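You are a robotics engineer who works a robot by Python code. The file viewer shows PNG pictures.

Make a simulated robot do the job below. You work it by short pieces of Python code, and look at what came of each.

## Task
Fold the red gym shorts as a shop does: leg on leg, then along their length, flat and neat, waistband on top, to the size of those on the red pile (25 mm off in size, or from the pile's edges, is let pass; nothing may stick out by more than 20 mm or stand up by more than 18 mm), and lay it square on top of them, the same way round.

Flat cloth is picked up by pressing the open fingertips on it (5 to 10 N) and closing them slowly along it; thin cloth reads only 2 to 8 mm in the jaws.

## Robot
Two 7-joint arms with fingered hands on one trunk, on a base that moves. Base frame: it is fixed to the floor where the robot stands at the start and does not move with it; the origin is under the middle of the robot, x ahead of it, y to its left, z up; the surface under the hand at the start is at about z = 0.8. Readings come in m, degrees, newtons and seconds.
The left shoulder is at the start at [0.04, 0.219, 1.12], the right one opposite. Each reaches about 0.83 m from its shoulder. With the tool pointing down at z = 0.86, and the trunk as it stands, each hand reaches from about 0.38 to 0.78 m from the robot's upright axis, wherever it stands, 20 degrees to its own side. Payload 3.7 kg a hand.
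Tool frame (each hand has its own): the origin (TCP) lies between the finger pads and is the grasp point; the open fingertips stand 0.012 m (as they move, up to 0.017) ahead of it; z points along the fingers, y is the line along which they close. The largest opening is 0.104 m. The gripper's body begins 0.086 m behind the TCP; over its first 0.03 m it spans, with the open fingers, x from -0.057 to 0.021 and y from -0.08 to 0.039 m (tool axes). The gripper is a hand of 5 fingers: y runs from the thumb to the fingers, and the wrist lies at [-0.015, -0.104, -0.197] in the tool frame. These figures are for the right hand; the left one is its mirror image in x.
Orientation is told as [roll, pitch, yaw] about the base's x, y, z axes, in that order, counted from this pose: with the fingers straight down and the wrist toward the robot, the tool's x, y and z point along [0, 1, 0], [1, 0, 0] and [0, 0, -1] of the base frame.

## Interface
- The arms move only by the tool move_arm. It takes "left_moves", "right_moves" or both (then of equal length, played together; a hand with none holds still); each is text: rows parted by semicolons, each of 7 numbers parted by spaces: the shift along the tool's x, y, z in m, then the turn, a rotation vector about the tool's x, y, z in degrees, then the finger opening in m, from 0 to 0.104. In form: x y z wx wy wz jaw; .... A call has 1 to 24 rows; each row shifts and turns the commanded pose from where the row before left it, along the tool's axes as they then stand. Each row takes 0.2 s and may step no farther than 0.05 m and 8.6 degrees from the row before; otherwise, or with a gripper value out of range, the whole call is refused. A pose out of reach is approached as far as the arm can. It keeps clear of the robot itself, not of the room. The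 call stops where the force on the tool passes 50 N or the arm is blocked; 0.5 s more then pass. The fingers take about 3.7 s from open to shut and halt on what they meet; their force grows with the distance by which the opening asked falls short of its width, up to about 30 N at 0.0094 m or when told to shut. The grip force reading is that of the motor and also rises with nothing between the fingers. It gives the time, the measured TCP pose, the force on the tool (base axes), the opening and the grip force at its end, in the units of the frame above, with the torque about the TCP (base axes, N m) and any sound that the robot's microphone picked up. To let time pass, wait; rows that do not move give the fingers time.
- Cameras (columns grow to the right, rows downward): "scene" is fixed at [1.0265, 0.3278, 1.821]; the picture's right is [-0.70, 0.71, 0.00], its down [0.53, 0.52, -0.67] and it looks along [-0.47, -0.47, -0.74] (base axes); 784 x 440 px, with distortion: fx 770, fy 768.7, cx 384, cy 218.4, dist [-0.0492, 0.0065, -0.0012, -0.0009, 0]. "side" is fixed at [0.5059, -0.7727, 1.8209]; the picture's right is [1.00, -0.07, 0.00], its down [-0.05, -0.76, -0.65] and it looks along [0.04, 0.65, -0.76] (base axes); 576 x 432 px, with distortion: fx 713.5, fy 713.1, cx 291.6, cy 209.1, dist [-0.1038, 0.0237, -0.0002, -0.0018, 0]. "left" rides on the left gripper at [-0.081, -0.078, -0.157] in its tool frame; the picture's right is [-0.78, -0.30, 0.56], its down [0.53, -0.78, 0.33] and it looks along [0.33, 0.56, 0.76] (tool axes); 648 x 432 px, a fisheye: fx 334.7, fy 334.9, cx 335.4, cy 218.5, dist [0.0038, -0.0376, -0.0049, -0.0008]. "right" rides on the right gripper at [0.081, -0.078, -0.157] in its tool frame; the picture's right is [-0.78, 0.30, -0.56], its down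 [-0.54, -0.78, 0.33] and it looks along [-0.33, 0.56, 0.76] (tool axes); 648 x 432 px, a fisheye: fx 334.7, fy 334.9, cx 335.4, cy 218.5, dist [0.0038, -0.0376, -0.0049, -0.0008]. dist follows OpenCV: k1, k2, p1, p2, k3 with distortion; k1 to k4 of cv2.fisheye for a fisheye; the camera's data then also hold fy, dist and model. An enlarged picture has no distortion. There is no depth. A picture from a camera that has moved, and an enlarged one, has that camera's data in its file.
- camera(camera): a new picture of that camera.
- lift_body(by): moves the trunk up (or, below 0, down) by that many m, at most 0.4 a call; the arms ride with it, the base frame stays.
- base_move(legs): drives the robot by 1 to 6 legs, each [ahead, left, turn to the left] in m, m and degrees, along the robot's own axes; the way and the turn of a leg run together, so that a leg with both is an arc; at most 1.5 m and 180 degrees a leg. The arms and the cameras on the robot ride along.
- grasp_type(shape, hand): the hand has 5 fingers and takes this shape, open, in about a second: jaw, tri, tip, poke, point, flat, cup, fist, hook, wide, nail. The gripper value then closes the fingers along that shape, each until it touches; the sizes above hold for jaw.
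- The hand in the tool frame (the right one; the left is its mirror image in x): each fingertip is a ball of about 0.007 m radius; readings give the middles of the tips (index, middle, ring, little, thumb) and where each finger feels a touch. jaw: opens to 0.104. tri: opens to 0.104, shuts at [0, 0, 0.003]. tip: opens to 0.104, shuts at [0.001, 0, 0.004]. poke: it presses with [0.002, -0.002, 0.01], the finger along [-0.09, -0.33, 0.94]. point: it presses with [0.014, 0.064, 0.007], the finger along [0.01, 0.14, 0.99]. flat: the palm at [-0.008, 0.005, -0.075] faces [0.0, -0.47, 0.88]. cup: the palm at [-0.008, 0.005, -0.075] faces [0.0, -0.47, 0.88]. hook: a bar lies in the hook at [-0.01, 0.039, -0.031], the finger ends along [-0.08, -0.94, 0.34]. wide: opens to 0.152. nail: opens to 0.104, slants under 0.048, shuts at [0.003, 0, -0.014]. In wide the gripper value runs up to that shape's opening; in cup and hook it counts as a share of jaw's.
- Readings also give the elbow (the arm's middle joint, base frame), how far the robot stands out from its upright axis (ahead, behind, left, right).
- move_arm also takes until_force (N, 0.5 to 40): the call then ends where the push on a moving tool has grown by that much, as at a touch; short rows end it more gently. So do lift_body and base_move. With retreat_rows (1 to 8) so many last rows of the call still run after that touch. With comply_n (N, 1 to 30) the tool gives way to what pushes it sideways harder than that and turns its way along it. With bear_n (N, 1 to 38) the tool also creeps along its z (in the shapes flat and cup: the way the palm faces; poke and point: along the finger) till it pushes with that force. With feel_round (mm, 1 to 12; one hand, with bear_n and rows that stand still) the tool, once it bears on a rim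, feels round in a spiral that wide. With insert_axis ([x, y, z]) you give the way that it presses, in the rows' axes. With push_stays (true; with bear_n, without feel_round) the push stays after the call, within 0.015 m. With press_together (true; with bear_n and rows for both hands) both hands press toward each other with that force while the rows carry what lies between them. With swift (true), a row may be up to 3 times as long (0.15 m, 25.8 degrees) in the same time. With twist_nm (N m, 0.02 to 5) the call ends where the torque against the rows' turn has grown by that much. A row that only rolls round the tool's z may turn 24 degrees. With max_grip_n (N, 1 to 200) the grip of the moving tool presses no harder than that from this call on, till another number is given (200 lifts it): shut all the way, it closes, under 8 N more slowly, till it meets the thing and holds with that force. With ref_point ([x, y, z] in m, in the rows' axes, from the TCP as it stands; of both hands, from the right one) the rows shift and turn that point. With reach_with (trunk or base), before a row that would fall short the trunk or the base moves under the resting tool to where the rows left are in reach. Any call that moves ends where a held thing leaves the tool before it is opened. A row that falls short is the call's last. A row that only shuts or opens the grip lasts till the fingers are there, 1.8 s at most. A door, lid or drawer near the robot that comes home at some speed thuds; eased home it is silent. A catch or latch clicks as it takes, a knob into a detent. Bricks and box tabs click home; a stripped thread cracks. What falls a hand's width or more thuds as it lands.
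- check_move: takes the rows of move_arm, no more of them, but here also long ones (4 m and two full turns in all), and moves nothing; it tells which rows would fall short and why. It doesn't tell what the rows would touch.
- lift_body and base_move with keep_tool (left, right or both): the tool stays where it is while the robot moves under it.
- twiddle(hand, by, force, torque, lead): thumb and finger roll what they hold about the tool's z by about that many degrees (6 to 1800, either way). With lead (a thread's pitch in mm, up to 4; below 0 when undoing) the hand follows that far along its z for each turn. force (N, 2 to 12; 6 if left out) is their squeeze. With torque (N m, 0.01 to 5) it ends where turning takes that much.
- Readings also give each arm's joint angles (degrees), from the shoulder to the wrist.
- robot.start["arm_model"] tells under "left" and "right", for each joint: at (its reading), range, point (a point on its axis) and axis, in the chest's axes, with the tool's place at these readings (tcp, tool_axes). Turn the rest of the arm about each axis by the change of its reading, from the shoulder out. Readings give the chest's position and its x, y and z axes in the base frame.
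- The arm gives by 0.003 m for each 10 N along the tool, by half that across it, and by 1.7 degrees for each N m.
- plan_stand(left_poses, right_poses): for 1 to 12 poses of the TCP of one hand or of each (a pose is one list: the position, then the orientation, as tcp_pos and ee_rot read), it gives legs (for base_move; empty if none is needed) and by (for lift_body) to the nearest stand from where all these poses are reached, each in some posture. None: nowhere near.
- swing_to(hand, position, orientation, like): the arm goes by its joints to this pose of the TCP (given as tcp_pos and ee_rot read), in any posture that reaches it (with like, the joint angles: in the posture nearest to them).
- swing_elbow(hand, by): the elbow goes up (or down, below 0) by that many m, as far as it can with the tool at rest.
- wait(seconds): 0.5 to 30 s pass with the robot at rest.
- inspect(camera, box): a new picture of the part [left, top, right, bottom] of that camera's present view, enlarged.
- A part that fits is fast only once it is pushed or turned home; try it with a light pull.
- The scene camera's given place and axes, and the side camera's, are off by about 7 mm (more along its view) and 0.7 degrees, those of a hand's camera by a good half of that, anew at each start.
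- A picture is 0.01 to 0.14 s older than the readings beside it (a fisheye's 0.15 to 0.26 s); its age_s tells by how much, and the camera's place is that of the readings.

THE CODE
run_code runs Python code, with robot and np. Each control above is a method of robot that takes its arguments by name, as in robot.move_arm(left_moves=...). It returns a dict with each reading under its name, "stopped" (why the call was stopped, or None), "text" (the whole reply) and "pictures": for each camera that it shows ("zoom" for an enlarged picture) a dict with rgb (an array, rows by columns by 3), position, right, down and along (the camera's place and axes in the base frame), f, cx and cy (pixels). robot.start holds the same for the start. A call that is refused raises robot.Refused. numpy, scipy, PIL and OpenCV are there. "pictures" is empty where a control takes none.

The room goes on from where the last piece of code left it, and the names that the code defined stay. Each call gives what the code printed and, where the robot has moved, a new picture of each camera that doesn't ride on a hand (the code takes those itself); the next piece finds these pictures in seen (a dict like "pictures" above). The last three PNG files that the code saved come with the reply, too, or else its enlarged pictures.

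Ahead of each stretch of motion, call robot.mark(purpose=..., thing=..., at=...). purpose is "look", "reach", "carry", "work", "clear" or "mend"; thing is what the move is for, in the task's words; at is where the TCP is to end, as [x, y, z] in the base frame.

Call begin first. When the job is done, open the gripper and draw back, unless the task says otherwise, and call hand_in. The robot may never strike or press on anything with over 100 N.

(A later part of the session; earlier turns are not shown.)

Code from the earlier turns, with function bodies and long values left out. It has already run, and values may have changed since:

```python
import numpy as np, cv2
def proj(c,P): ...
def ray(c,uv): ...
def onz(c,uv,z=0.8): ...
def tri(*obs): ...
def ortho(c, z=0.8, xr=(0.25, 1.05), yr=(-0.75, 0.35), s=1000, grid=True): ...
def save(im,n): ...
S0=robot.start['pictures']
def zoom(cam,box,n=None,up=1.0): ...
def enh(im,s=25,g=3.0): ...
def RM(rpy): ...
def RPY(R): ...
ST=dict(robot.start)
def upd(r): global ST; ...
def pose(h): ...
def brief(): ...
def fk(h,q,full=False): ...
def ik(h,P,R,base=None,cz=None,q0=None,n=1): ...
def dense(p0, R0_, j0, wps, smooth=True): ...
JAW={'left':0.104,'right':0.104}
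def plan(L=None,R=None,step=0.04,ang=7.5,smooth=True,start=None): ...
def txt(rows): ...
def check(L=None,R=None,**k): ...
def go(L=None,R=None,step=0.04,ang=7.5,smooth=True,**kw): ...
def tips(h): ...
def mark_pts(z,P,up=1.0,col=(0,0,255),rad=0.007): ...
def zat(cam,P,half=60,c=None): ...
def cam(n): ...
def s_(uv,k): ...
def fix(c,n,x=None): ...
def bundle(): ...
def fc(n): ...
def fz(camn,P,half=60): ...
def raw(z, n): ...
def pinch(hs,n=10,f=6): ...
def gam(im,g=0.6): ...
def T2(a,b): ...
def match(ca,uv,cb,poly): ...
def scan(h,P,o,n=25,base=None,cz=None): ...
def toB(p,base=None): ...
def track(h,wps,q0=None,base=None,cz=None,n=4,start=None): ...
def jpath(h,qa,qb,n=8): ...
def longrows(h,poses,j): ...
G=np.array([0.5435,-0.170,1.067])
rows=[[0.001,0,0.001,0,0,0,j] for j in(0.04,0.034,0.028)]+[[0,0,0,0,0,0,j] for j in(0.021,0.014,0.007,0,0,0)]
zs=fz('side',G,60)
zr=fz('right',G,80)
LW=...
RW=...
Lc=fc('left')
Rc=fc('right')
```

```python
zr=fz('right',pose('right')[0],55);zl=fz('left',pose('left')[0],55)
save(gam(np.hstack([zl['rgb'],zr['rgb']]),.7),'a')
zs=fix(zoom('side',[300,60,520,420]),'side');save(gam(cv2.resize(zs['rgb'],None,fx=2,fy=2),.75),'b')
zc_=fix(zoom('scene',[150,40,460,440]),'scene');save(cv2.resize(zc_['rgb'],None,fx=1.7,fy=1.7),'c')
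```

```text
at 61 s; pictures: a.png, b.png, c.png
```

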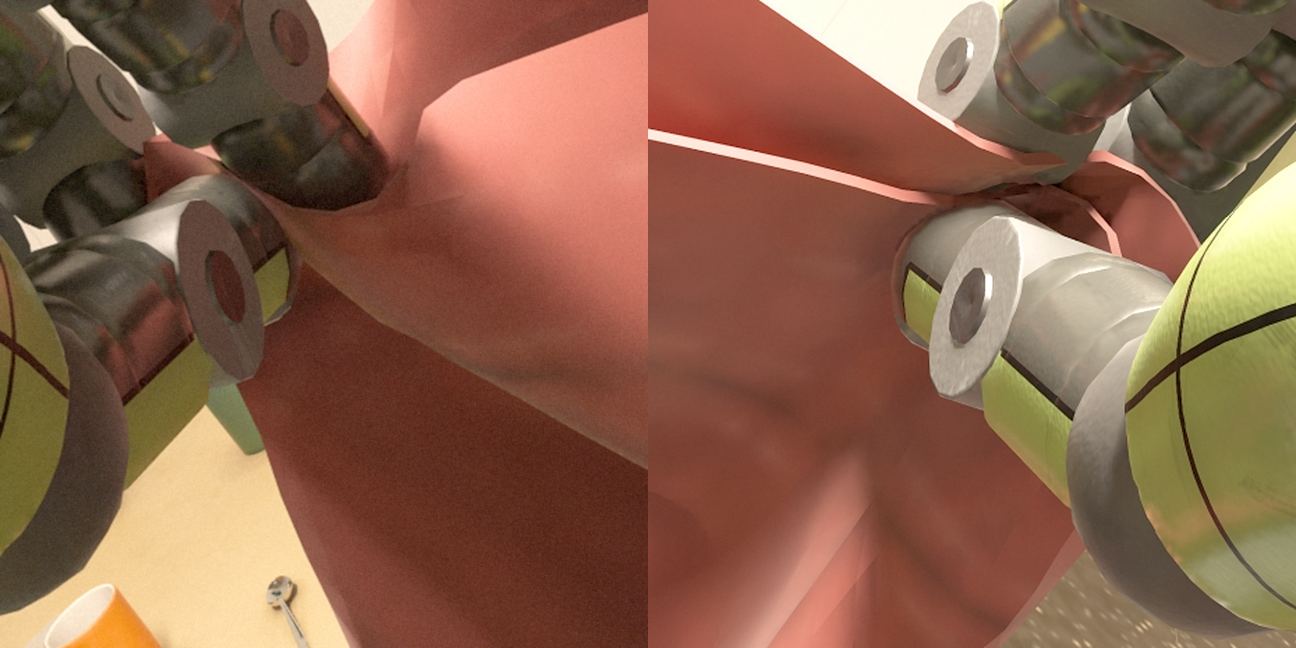

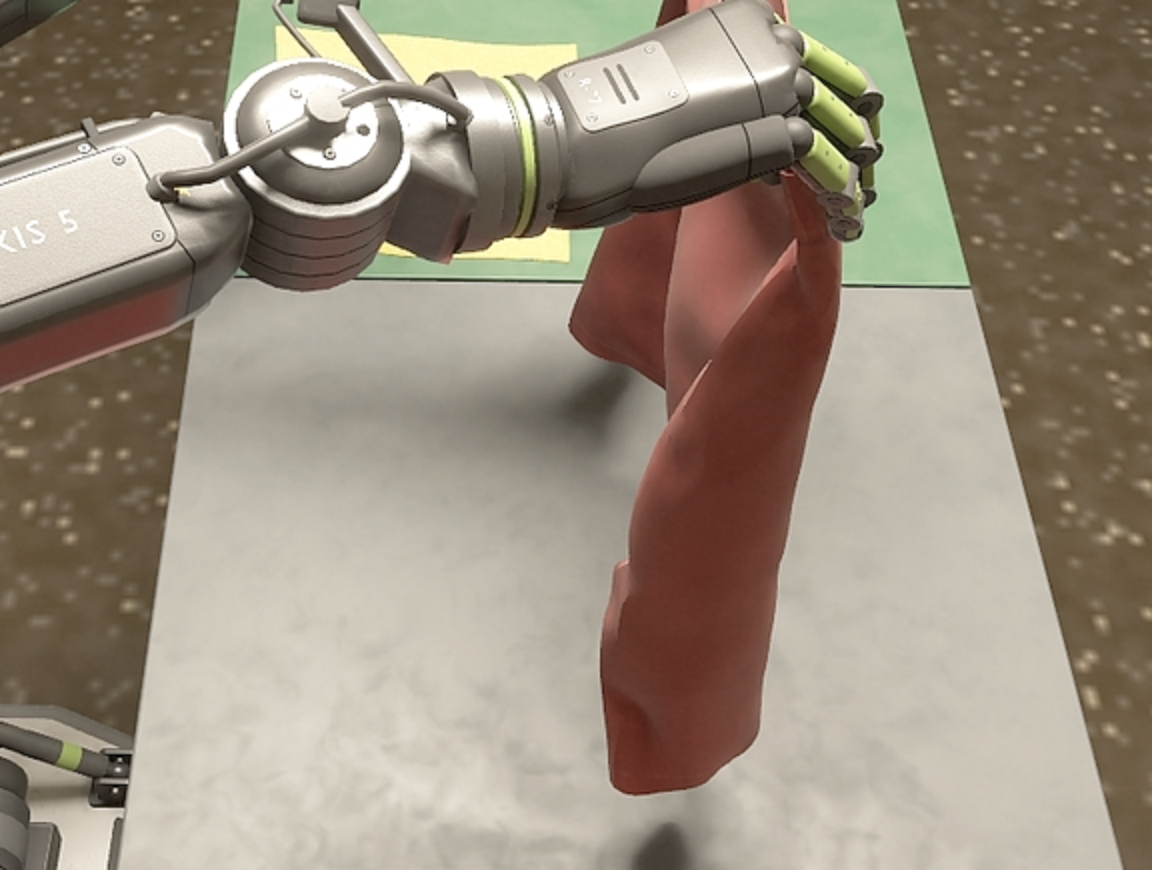

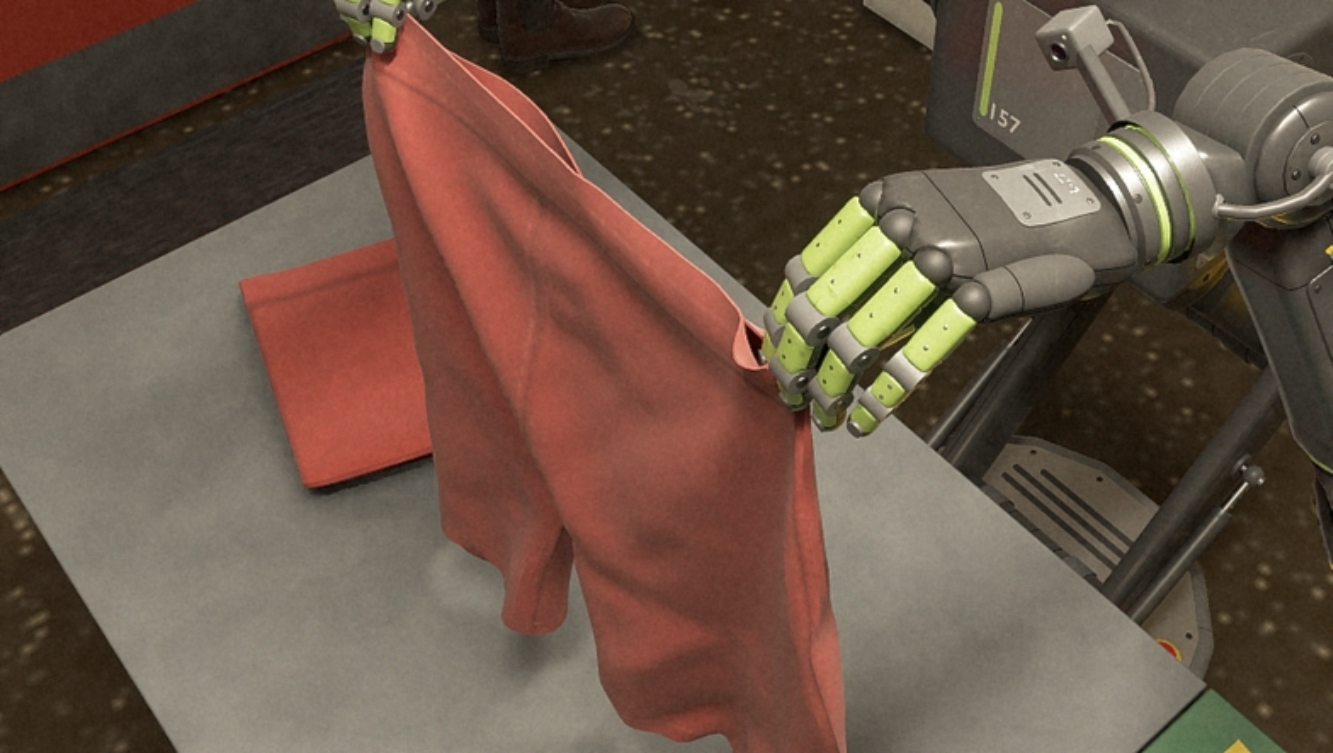

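```python
def pair(cx,cy,z,half=0.165,ang=-4):
    d=np.array([-np.sin(np.radians(ang)),np.cos(np.radians(ang)),0]);c=np.array([cx,cy,z]);return c+d*half,c-d*half
for cx in(0.90,0.92,0.94):
    a_,b_=pair(cx,-0.129,1.29)
    print(cx,ik('left',a_,RM([0,-62,-12])),ik('right',b_,RM([0,-62,5])))
pts=[(0.92,-0.129,1.30,-62,-12,5),(0.85,-0.124,1.22,-58,-14,7),(0.65,-0.11,1.0,-42,-24,16),(0.50,-0.10,0.865,-30,-34,26),(0.43,-0.095,0.832,-25,-38,30)]
LW=[(pair(x,y,z)[0],[0,p,yl],None) for x,y,z,p,yl,yr in pts];RW=[(pair(x,y,z)[1],[0,p,yr],None) for x,y,z,p,yl,yr in pts]
print(robot.check_move(left_moves=longrows('left',[w[:2] for w in LW],0),right_moves=longrows('right',[w[:2] for w in RW],0))['text'])
track('left',[w[:2] for w in LW]);track('right',[w[:2] for w in RW])
```

```text
0.9 (np.float64(0.0), array([ 86.,  24., -36.,  59.,  30., -32.,  17.])) (np.float64(0.0), array([ 123.,   13., -127.,   53.,   14.,  -21.,  116.]))
0.92 (np.float64(0.0), array([ 89.,  21., -38.,  50.,  34., -28.,  13.])) (np.float64(0.0), array([ 117.,   11., -118.,   43.,   19.,  -17.,  102.]))
0.94 (np.float64(0.0), array([ 93.,  18., -40.,  38.,  42., -22.,   4.])) (np.float64(0.0), array([ 113.,    5., -118.,   28.,   31.,  -10.,   91.]))
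right hand would fall short: row 5 (row 5: joint 4 at its end (1 is at the shoulder); short by 0.065 m and 5.0 degrees; the last pose is in reach with the trunk moved by 0.05 m; with reach_with the robot looks for a place from which the rows are in reach)
left fingertips at the last pose, as now bent (base frame): [[0.445, 0.055, 0.831], [0.46, 0.071, 0.832], [0.462, 0.088, 0.832], [0.47, 0.102, 0.844], [0.446, 0.067, 0.835]]
right fingertips at the last pose, as now bent (base frame): [[0.425, -0.252, 0.83], [0.43, -0.27, 0.829], [0.432, -0.289, 0.831], [0.436, -0.304, 0.842], [0.419, -0.262, 0.833]]
[0.93 0.04 1.3 ] [ -0. -62. -12.] worst 0 [ 90.  21. -38.  48.  35. -28.  11.]
[0.86 0.04 1.22] [  0. -58. -14.] worst 0 [ 72.  32. -33.  80.  28. -40.  23.]
[0.66 0.05 1.  ] [  0. -42. -24.] worst 0 [ 27.  63. -24. 126.  29. -39.  42.]
[0.51 0.06 0.86] [ -0. -30. -34.] worst 0 [-36.  74.   7. 139.  13. -21.  50.]
[0.44 0.07 0.83] [  0. -25. -38.] worst 4.4 [-33.  20.  26. 142.  66. -60. -34.]
[ 0.91 -0.29  1.3 ] [  0. -62.   5.] worst 0 [ 117.   10. -119.   41.   24.  -16.   99.]
[ 0.84 -0.29  1.22] [  0. -58.   7.] worst 0 [ 118.   27. -115.   77.   10.  -33.  106.]
[ 0.64 -0.27  1.  ] [ -0. -42.  16.] worst 0 [ 110.   48. -123.  126.   -3.  -52.  110.]
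[ 0.49 -0.26  0.86] [  0. -30.  26.] worst 0.3 [  96.   54. -136.  142.  -22.  -57.  108.]
[ 0.42 -0.26  0.83] [ -0. -25.  30.] worst 24.8 [  84.   60. -137.  142.  -34.  -50.  106.]
at 62 s; pictures: scene, side
```

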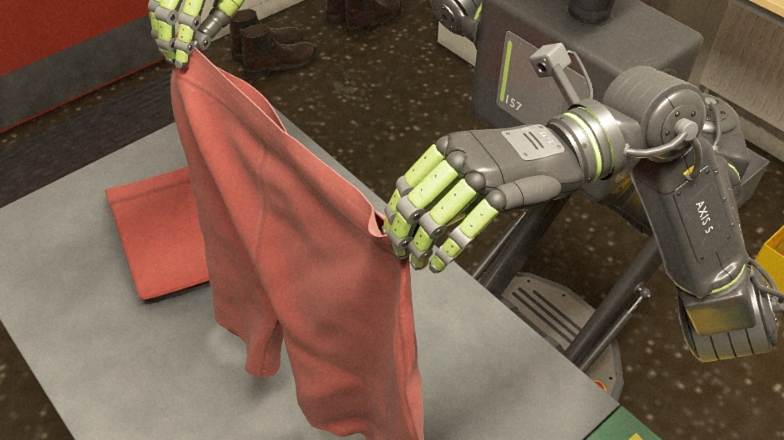

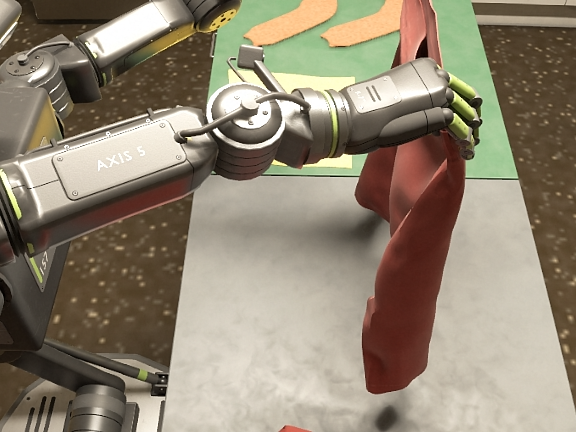

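```python
robot.mark(purpose='work',thing='red gym shorts (lay them flat on the table)',at=[0.43,-0.26,0.83])
r=upd(robot.lift_body(by=0.09,keep_tool='both'));brief()
pts=[(0.93,-0.129,1.30,-60,-12,5),(0.85,-0.124,1.22,-56,-14,7),(0.65,-0.11,1.0,-40,-22,14),(0.51,-0.10,0.865,-26,-30,22),(0.44,-0.095,0.832,-20,-33,25)]
LW=[(pair(x,y,z)[0],[0,p,yl],None) for x,y,z,p,yl,yr in pts];RW=[(pair(x,y,z)[1],[0,p,yr],None) for x,y,z,p,yl,yr in pts]
print(robot.check_move(left_moves=longrows('left',[w[:2] for w in LW],0),right_moves=longrows('right',[w[:2] for w in RW],0))['text'])
track('left',[w[:2] for w in LW]);track('right',[w[:2] for w in RW])
```

```text
t 63.7 stopped: None base [0.1137, -0.1299, -5.3] chest [0.117, -0.1303, 1.2082]
left [0.7198, 0.0556, 1.3391] [-0.5, -45.0, -19.7] F [-0.7, -1.2, -1.1] w 0.0024 g 29.9 q [77.6, 47.6, -30.1, 104.8, 51.8, -68.2, 26.1]
right [0.701, -0.274, 1.3384] [0.8, -45.0, 11.4] F [0.8, 1.7, 1.7] w 0.0 g 30.1 q [151.9, 30.8, -135.3, 103.8, 43.8, -29.0, 100.0]
every row is in reach
left fingertips at the last pose, as now bent (base frame): [[0.456, 0.055, 0.831], [0.469, 0.072, 0.832], [0.47, 0.09, 0.833], [0.478, 0.104, 0.845], [0.457, 0.067, 0.835]]
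right fingertips at the last pose, as now bent (base frame): [[0.438, -0.253, 0.831], [0.441, -0.271, 0.83], [0.441, -0.29, 0.832], [0.444, -0.305, 0.844], [0.43, -0.263, 0.834]]
[0.94 0.04 1.3 ] [ -0. -60. -12.] worst 0 [ 80.  23. -38.  53.  30. -24.  17.]
[0.86 0.04 1.22] [  0. -56. -14.] worst 0 [ 60.  33. -32.  84.  22. -35.  27.]
[0.66 0.05 1.  ] [  0. -40. -22.] worst 0 [ 14.  56. -23. 122.  16. -34.  43.]
[0.52 0.06 0.86] [  0. -26. -30.] worst 0 [-19.  62. -16. 128.   6. -24.  45.]
[0.45 0.07 0.83] [  0. -20. -33.] worst 0 [-36.  63. -11. 132.   1. -22.  45.]
[ 0.92 -0.29  1.3 ] [  0. -60.   5.] worst 0 [ 110.   13. -118.   47.    3.  -21.  116.]
[ 0.84 -0.29  1.22] [ -0. -56.   7.] worst 0 [ 112.   27. -119.   81.   -2.  -38.  118.]
[ 0.64 -0.27  1.  ] [  0. -40.  14.] worst 0 [ 100.   42. -129.  121.  -15.  -58.  119.]
[ 0.5  -0.26  0.86] [ -0. -26.  22.] worst 0 [  86.   43. -140.  130.  -27.  -63.  118.]
[ 0.43 -0.26  0.83] [  0. -20.  25.] worst 0 [  80.   42. -144.  134.  -29.  -68.  115.]
at 64 s; pictures: scene, side
```

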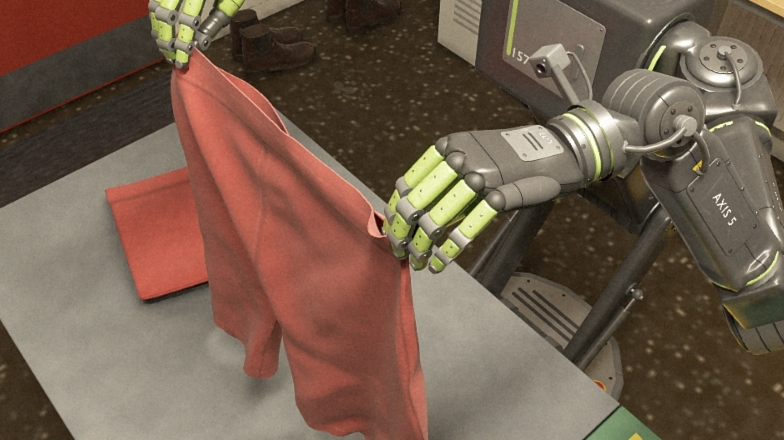

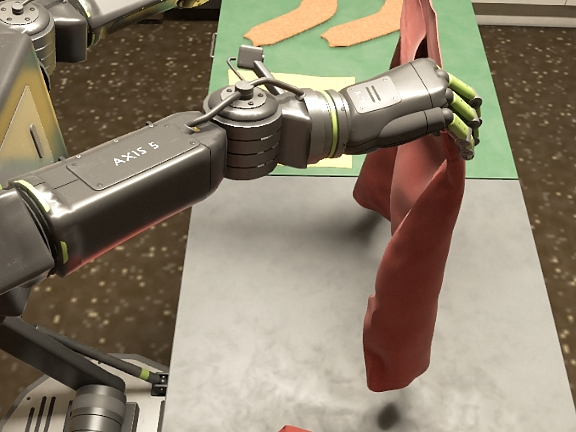

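```python
def both(pts,half=0.165,ang=-4):
    return dict(L=[(pair(x,y,z,half,ang)[0],[0,p,yl],None) for x,y,z,p,yl,yr in pts],R=[(pair(x,y,z,half,ang)[1],[0,p,yr],None) for x,y,z,p,yl,yr in pts])
pts=[(0.93,-0.129,1.33,-60,-12,5),(0.92,-0.128,1.275,-60,-12,5),(0.85,-0.124,1.21,-56,-14,7),(0.70,-0.113,1.065,-44,-20,12)]
r=go(**both(pts),step=0.028,ang=5);brief()
Lc=fc('left');Rc=fc('right')
save(gam(np.hstack([Lc['rgb'],Rc['rgb']]),.75),'a')
zs=fix(zoom('side',[280,140,576,432]),'side');save(gam(cv2.resize(zs['rgb'],None,fx=1.8,fy=1.8),.85),'b')
```

```text
t 69.3 stopped: None base [0.1136, -0.1299, -5.3] chest [0.1162, -0.1303, 1.2092]
left [0.7117, 0.0512, 1.0667] [-0.1, -44.4, -20.0] F [-0.7, -1.6, -0.7] w 0.0024 g 29.7 q [25.6, 48.8, -21.0, 116.9, 23.7, -39.4, 33.0]
right [0.6884, -0.2798, 1.0662] [-0.7, -44.5, 12.4] F [0.5, 2.3, 2.9] w 0.0 g 29.3 q [95.9, 45.3, -112.1, 116.7, -7.0, -53.6, 105.5]
at 70 s; pictures: scene, side, a.png, b.png
```

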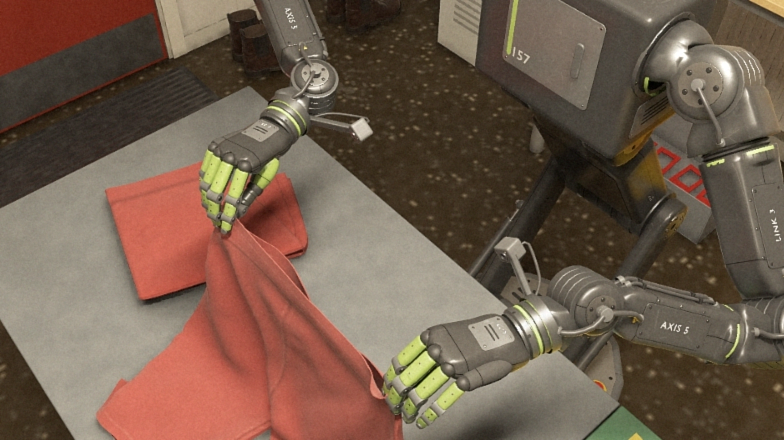

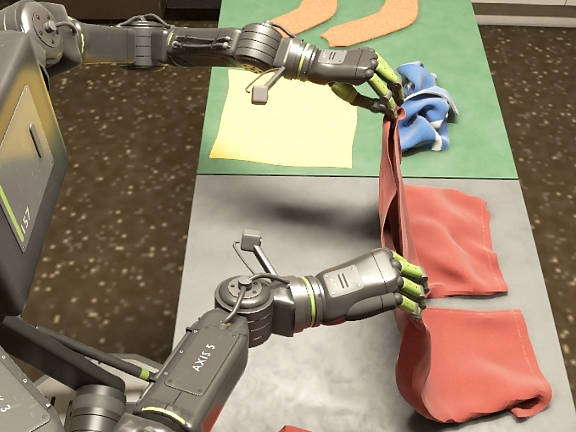

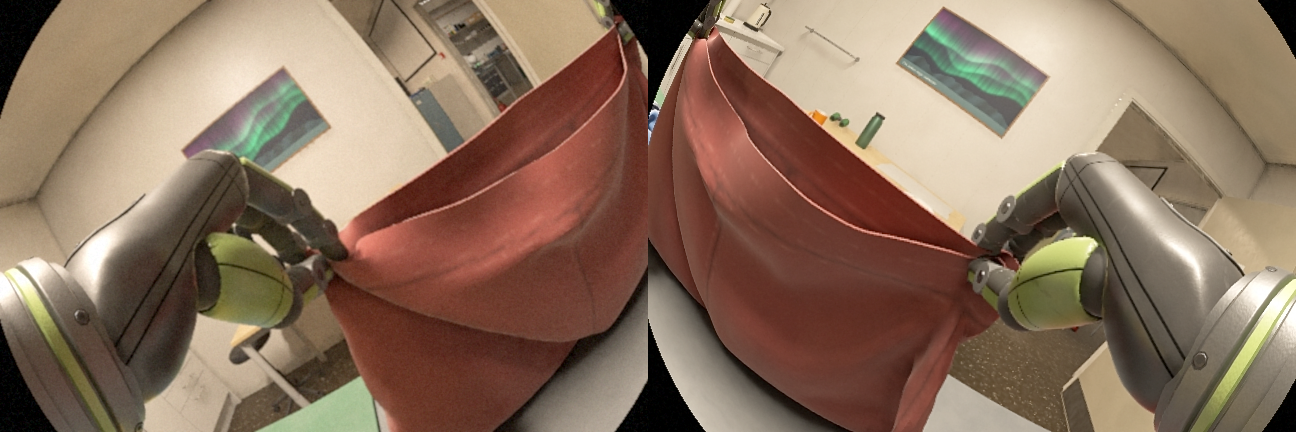

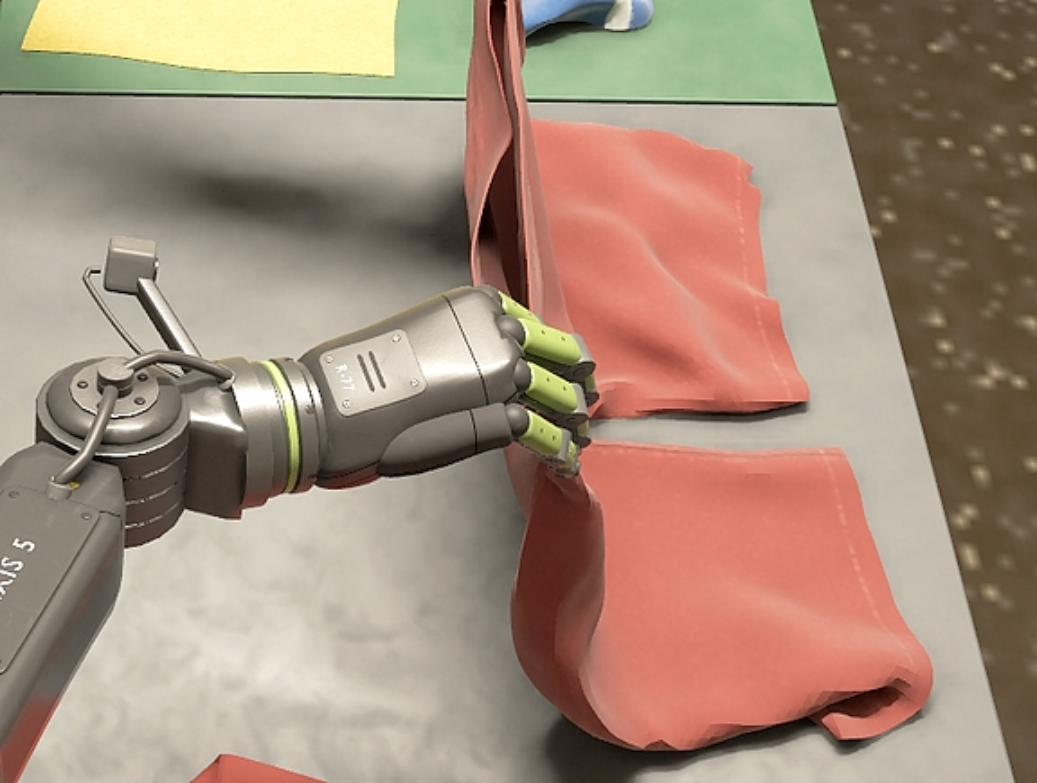

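```python
pts=[(0.60,-0.106,0.985,-38,-23,15),(0.50,-0.099,0.875,-26,-30,22),(0.44,-0.095,0.832,-20,-33,25)]
r=go(**both(pts),step=0.025,ang=5);brief()
def views(xr=(0.3,1.0),yr=(-0.55,0.3),s=1200,z=0.806):
    save(ortho(fix(zoom('side',[150,130,576,432]),'side'),z,xr,yr,s),'a')
    save(ortho(fc('scene'),z,xr,yr,s),'b')
views()
Lc=fc('left');Rc=fc('right')
save(gam(np.hstack([Lc['rgb'],Rc['rgb']]),.85),'c')
```

```text
t 74.5 stopped: None base [0.1136, -0.1299, -5.3] chest [0.1143, -0.1305, 1.2096]
left [0.451, 0.0704, 0.8326] [0.4, -19.7, -32.9] F [-0.2, -1.2, -0.2] w 0.0024 g 29.6 q [-37.5, 59.6, -7.4, 132.5, 8.9, -22.9, 34.1]
right [0.4269, -0.2621, 0.8329] [0.3, -19.9, 25.0] F [0.7, 1.6, 1.1] w 0.0 g 30.6 q [63.1, 53.5, -124.2, 135.0, -28.3, -60.3, 98.8]
at 75 s; pictures: scene, side, a.png, b.png, c.png
```

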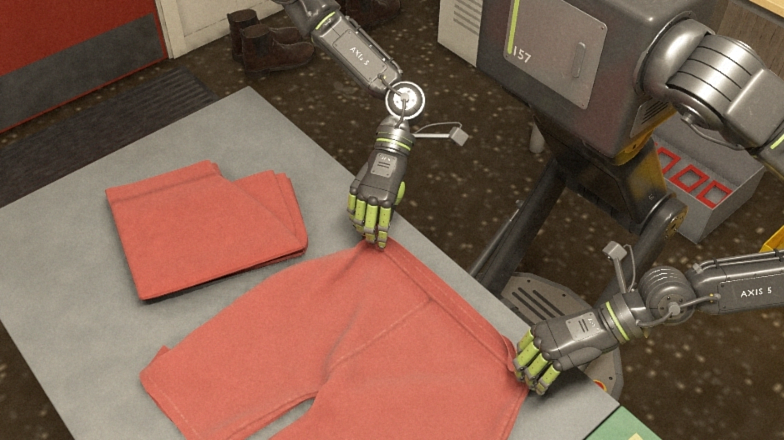

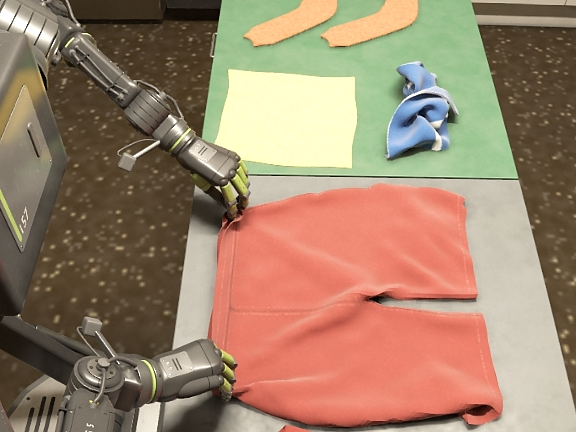

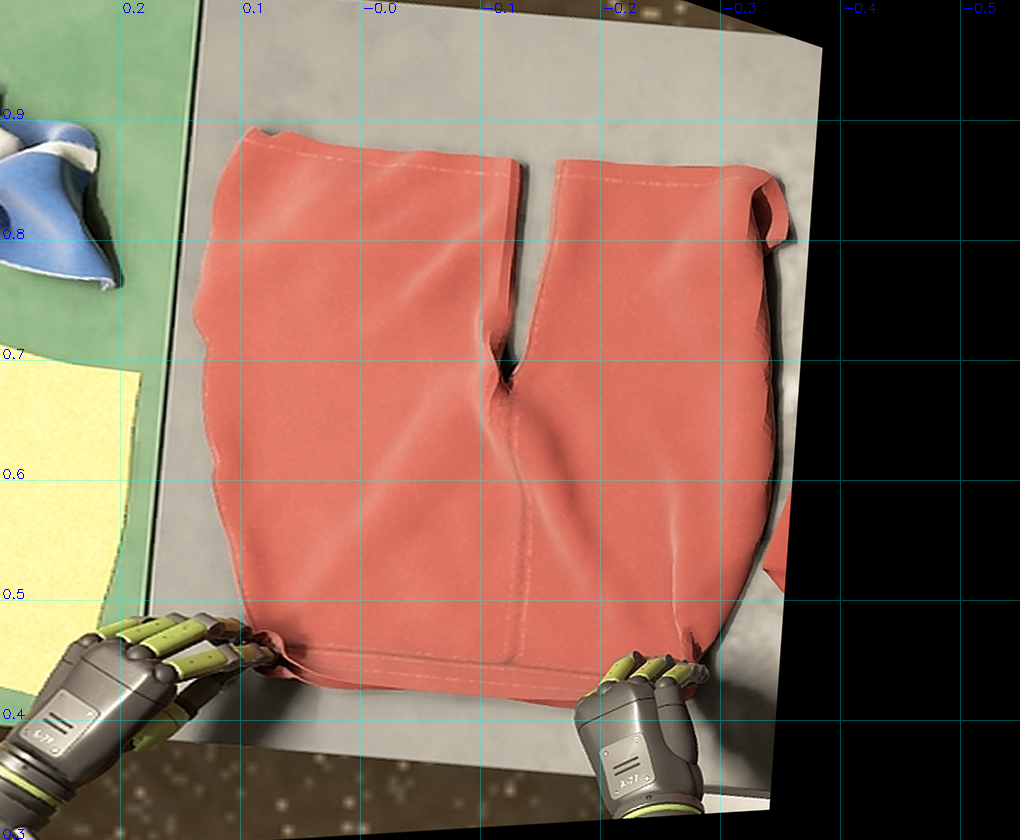

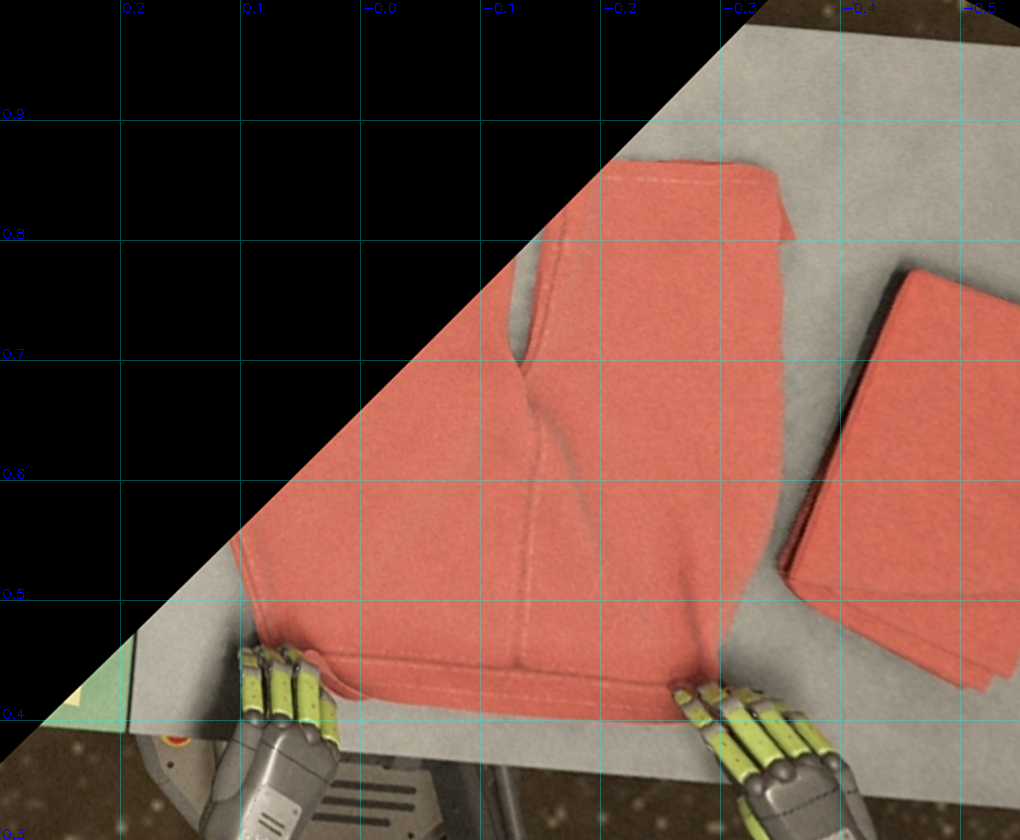

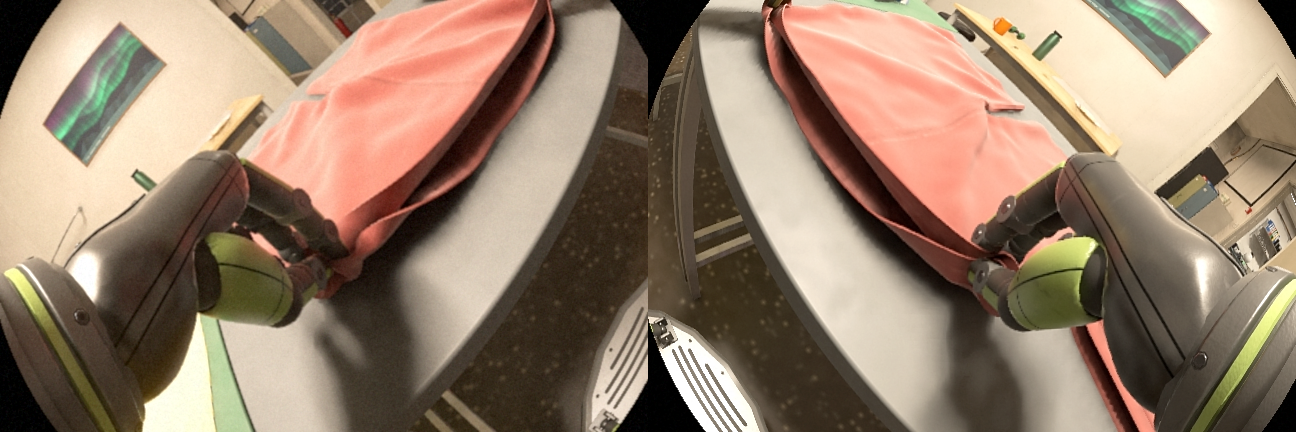

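```python
zs1=fix(zoom('side',[430,365,526,432]),'side');save(enh(gam(cv2.resize(zs1['rgb'],None,fx=2,fy=2),.85),g=1.5),'a')
zs2=fix(zoom('side',[370,170,490,250]),'side');save(enh(cv2.resize(zs2['rgb'],None,fx=2,fy=2),g=1.5),'b')
zs3=fix(zoom('side',[220,340,520,432]),'side');save(enh(cv2.resize(zs3['rgb'],None,fx=2.4,fy=2.4),g=1.5),'c')
```

```text
at 75 s; pictures: a.png, b.png, c.png
```

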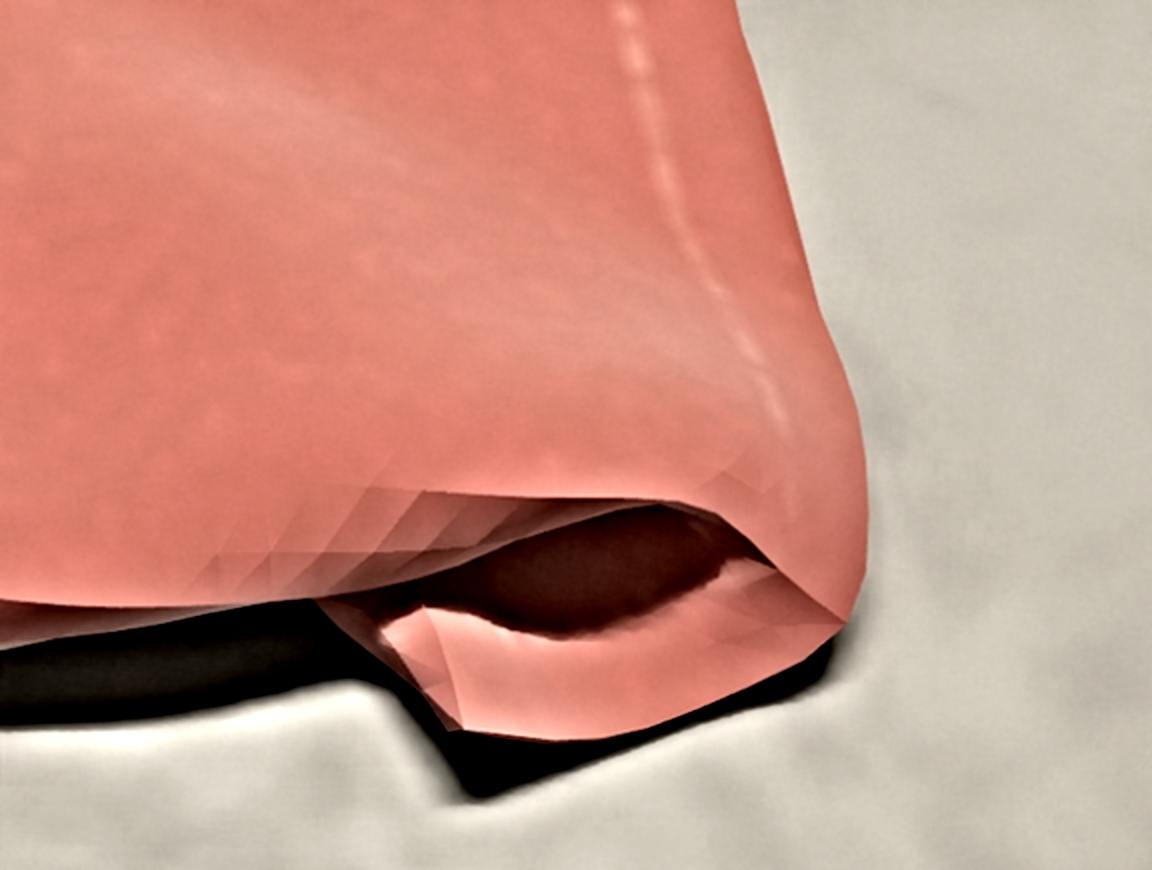

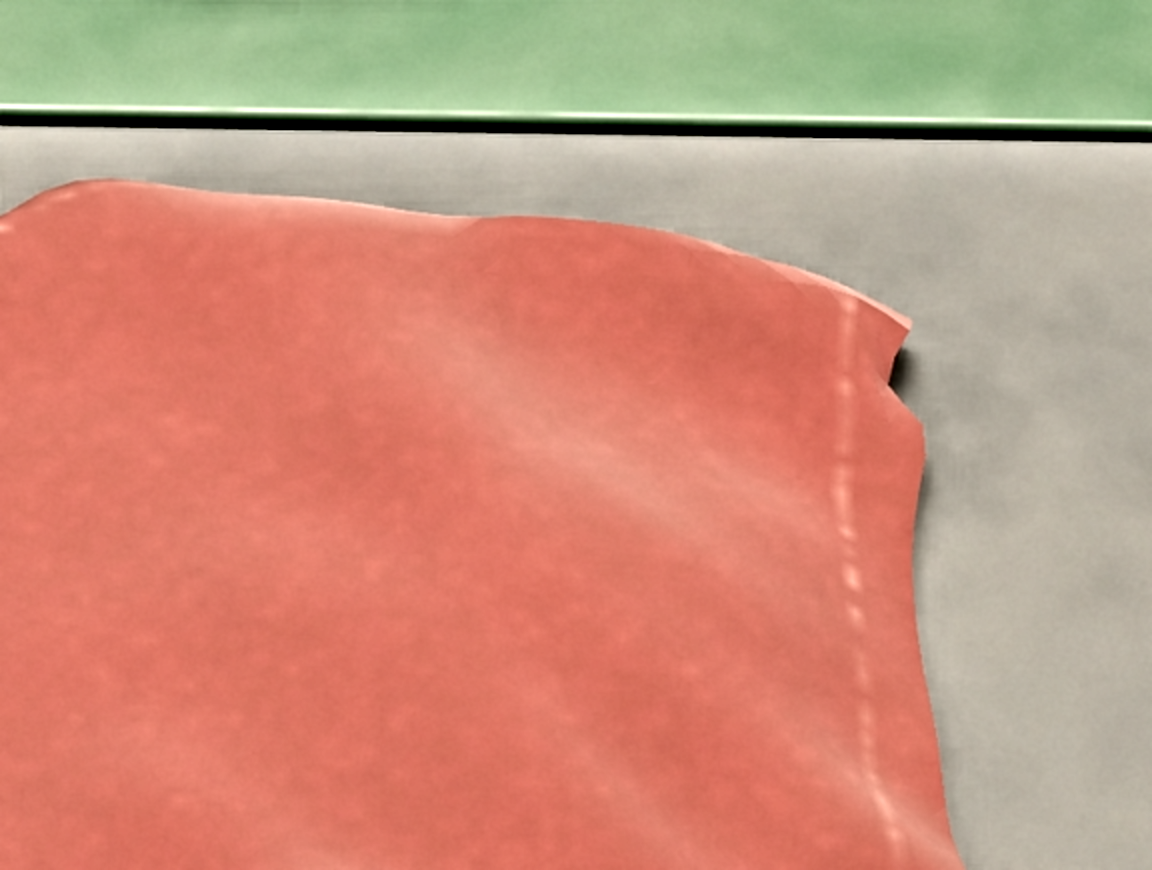

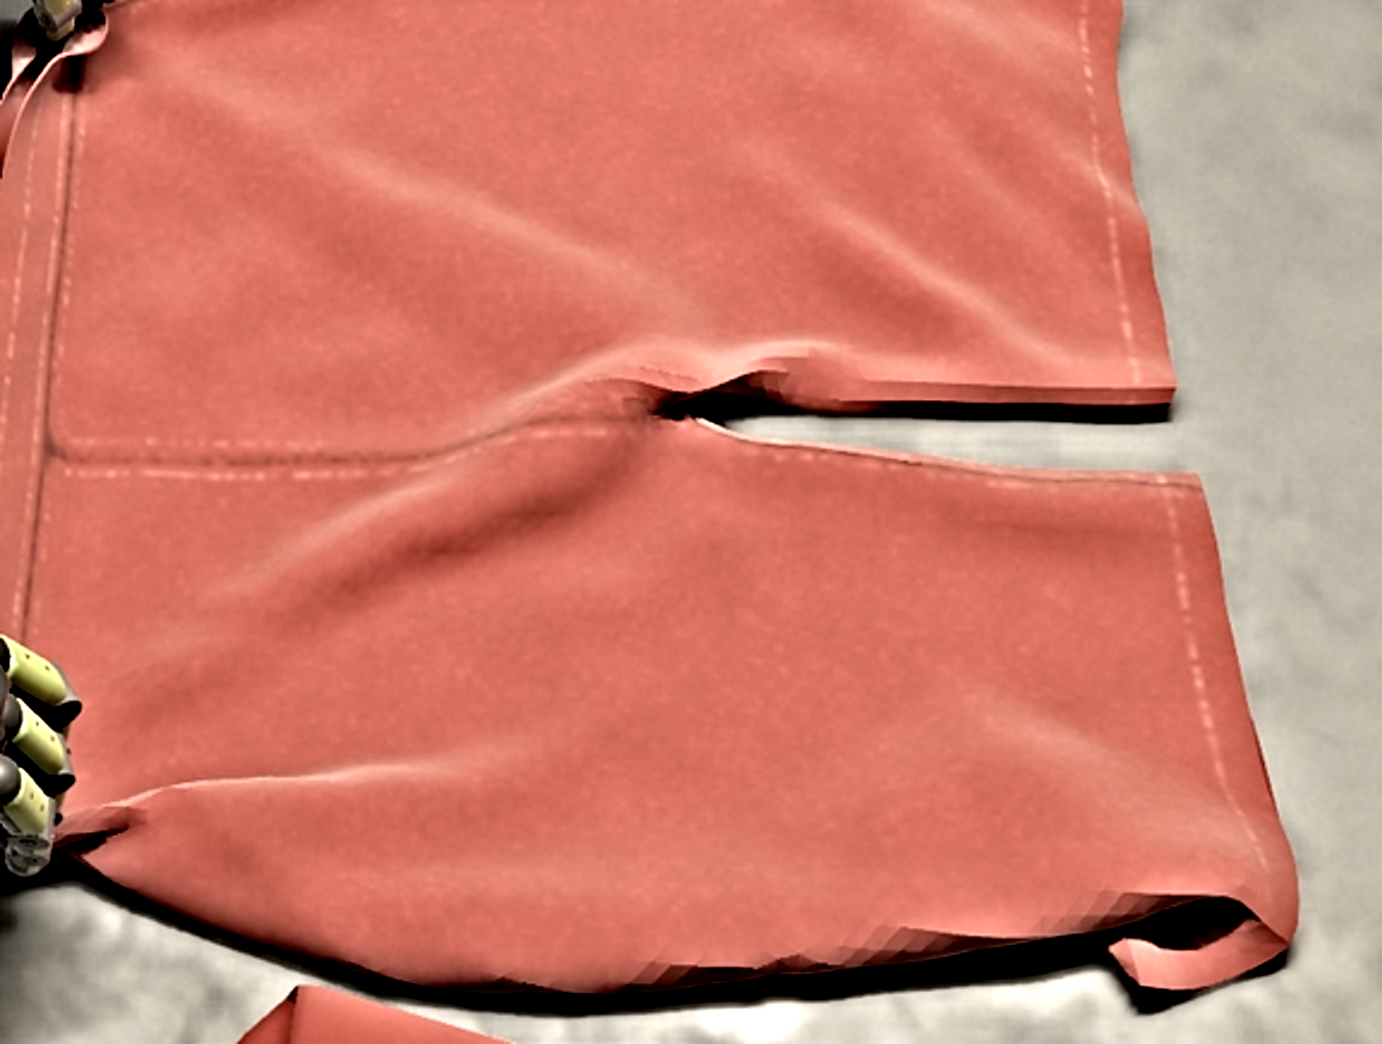

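```python
# base outline (top plate) from the start pictures, table leg from the right hand camera
sd=fix(S0['side'],'side');rr=fix(S0['right'],'right')
zL=fz('right',[0.45,0.13,0.3],110);save(gam(cv2.resize(zL['rgb'],None,fx=1.4,fy=1.4),.7),'a')
zL2=fz('left',[0.42,0.16,0.3],110);save(gam(cv2.resize(zL2['rgb'],None,fx=1.4,fy=1.4),.7),'b')
for z in(0.2,0.25,0.3):
    print(z,[onz(sd,uv,z)[:2].round(2).tolist() for uv in[(165,385),(152,347),(128,328),(93,315)]],[onz(rr,uv,z)[:2].round(2).tolist() for uv in[(40,305),(85,330),(115,375),(122,420),(10,315)]])
```

```text
0.2 [[0.25, 0.05], [0.21, 0.16], [0.14, 0.22], [0.05, 0.27]] [[0.22, 0.14], [0.25, -0.04], [0.17, -0.18], [0.04, -0.25], [0.1, 0.24]]
0.25 [[0.26, 0.02], [0.22, 0.13], [0.15, 0.19], [0.06, 0.23]] [[0.22, 0.12], [0.25, -0.04], [0.18, -0.18], [0.06, -0.25], [0.11, 0.22]]
0.3 [[0.26, -0.0], [0.23, 0.1], [0.17, 0.16], [0.07, 0.2]] [[0.22, 0.11], [0.25, -0.05], [0.19, -0.18], [0.07, -0.24], [0.12, 0.2]]
at 75 s; pictures: a.png, b.png
```

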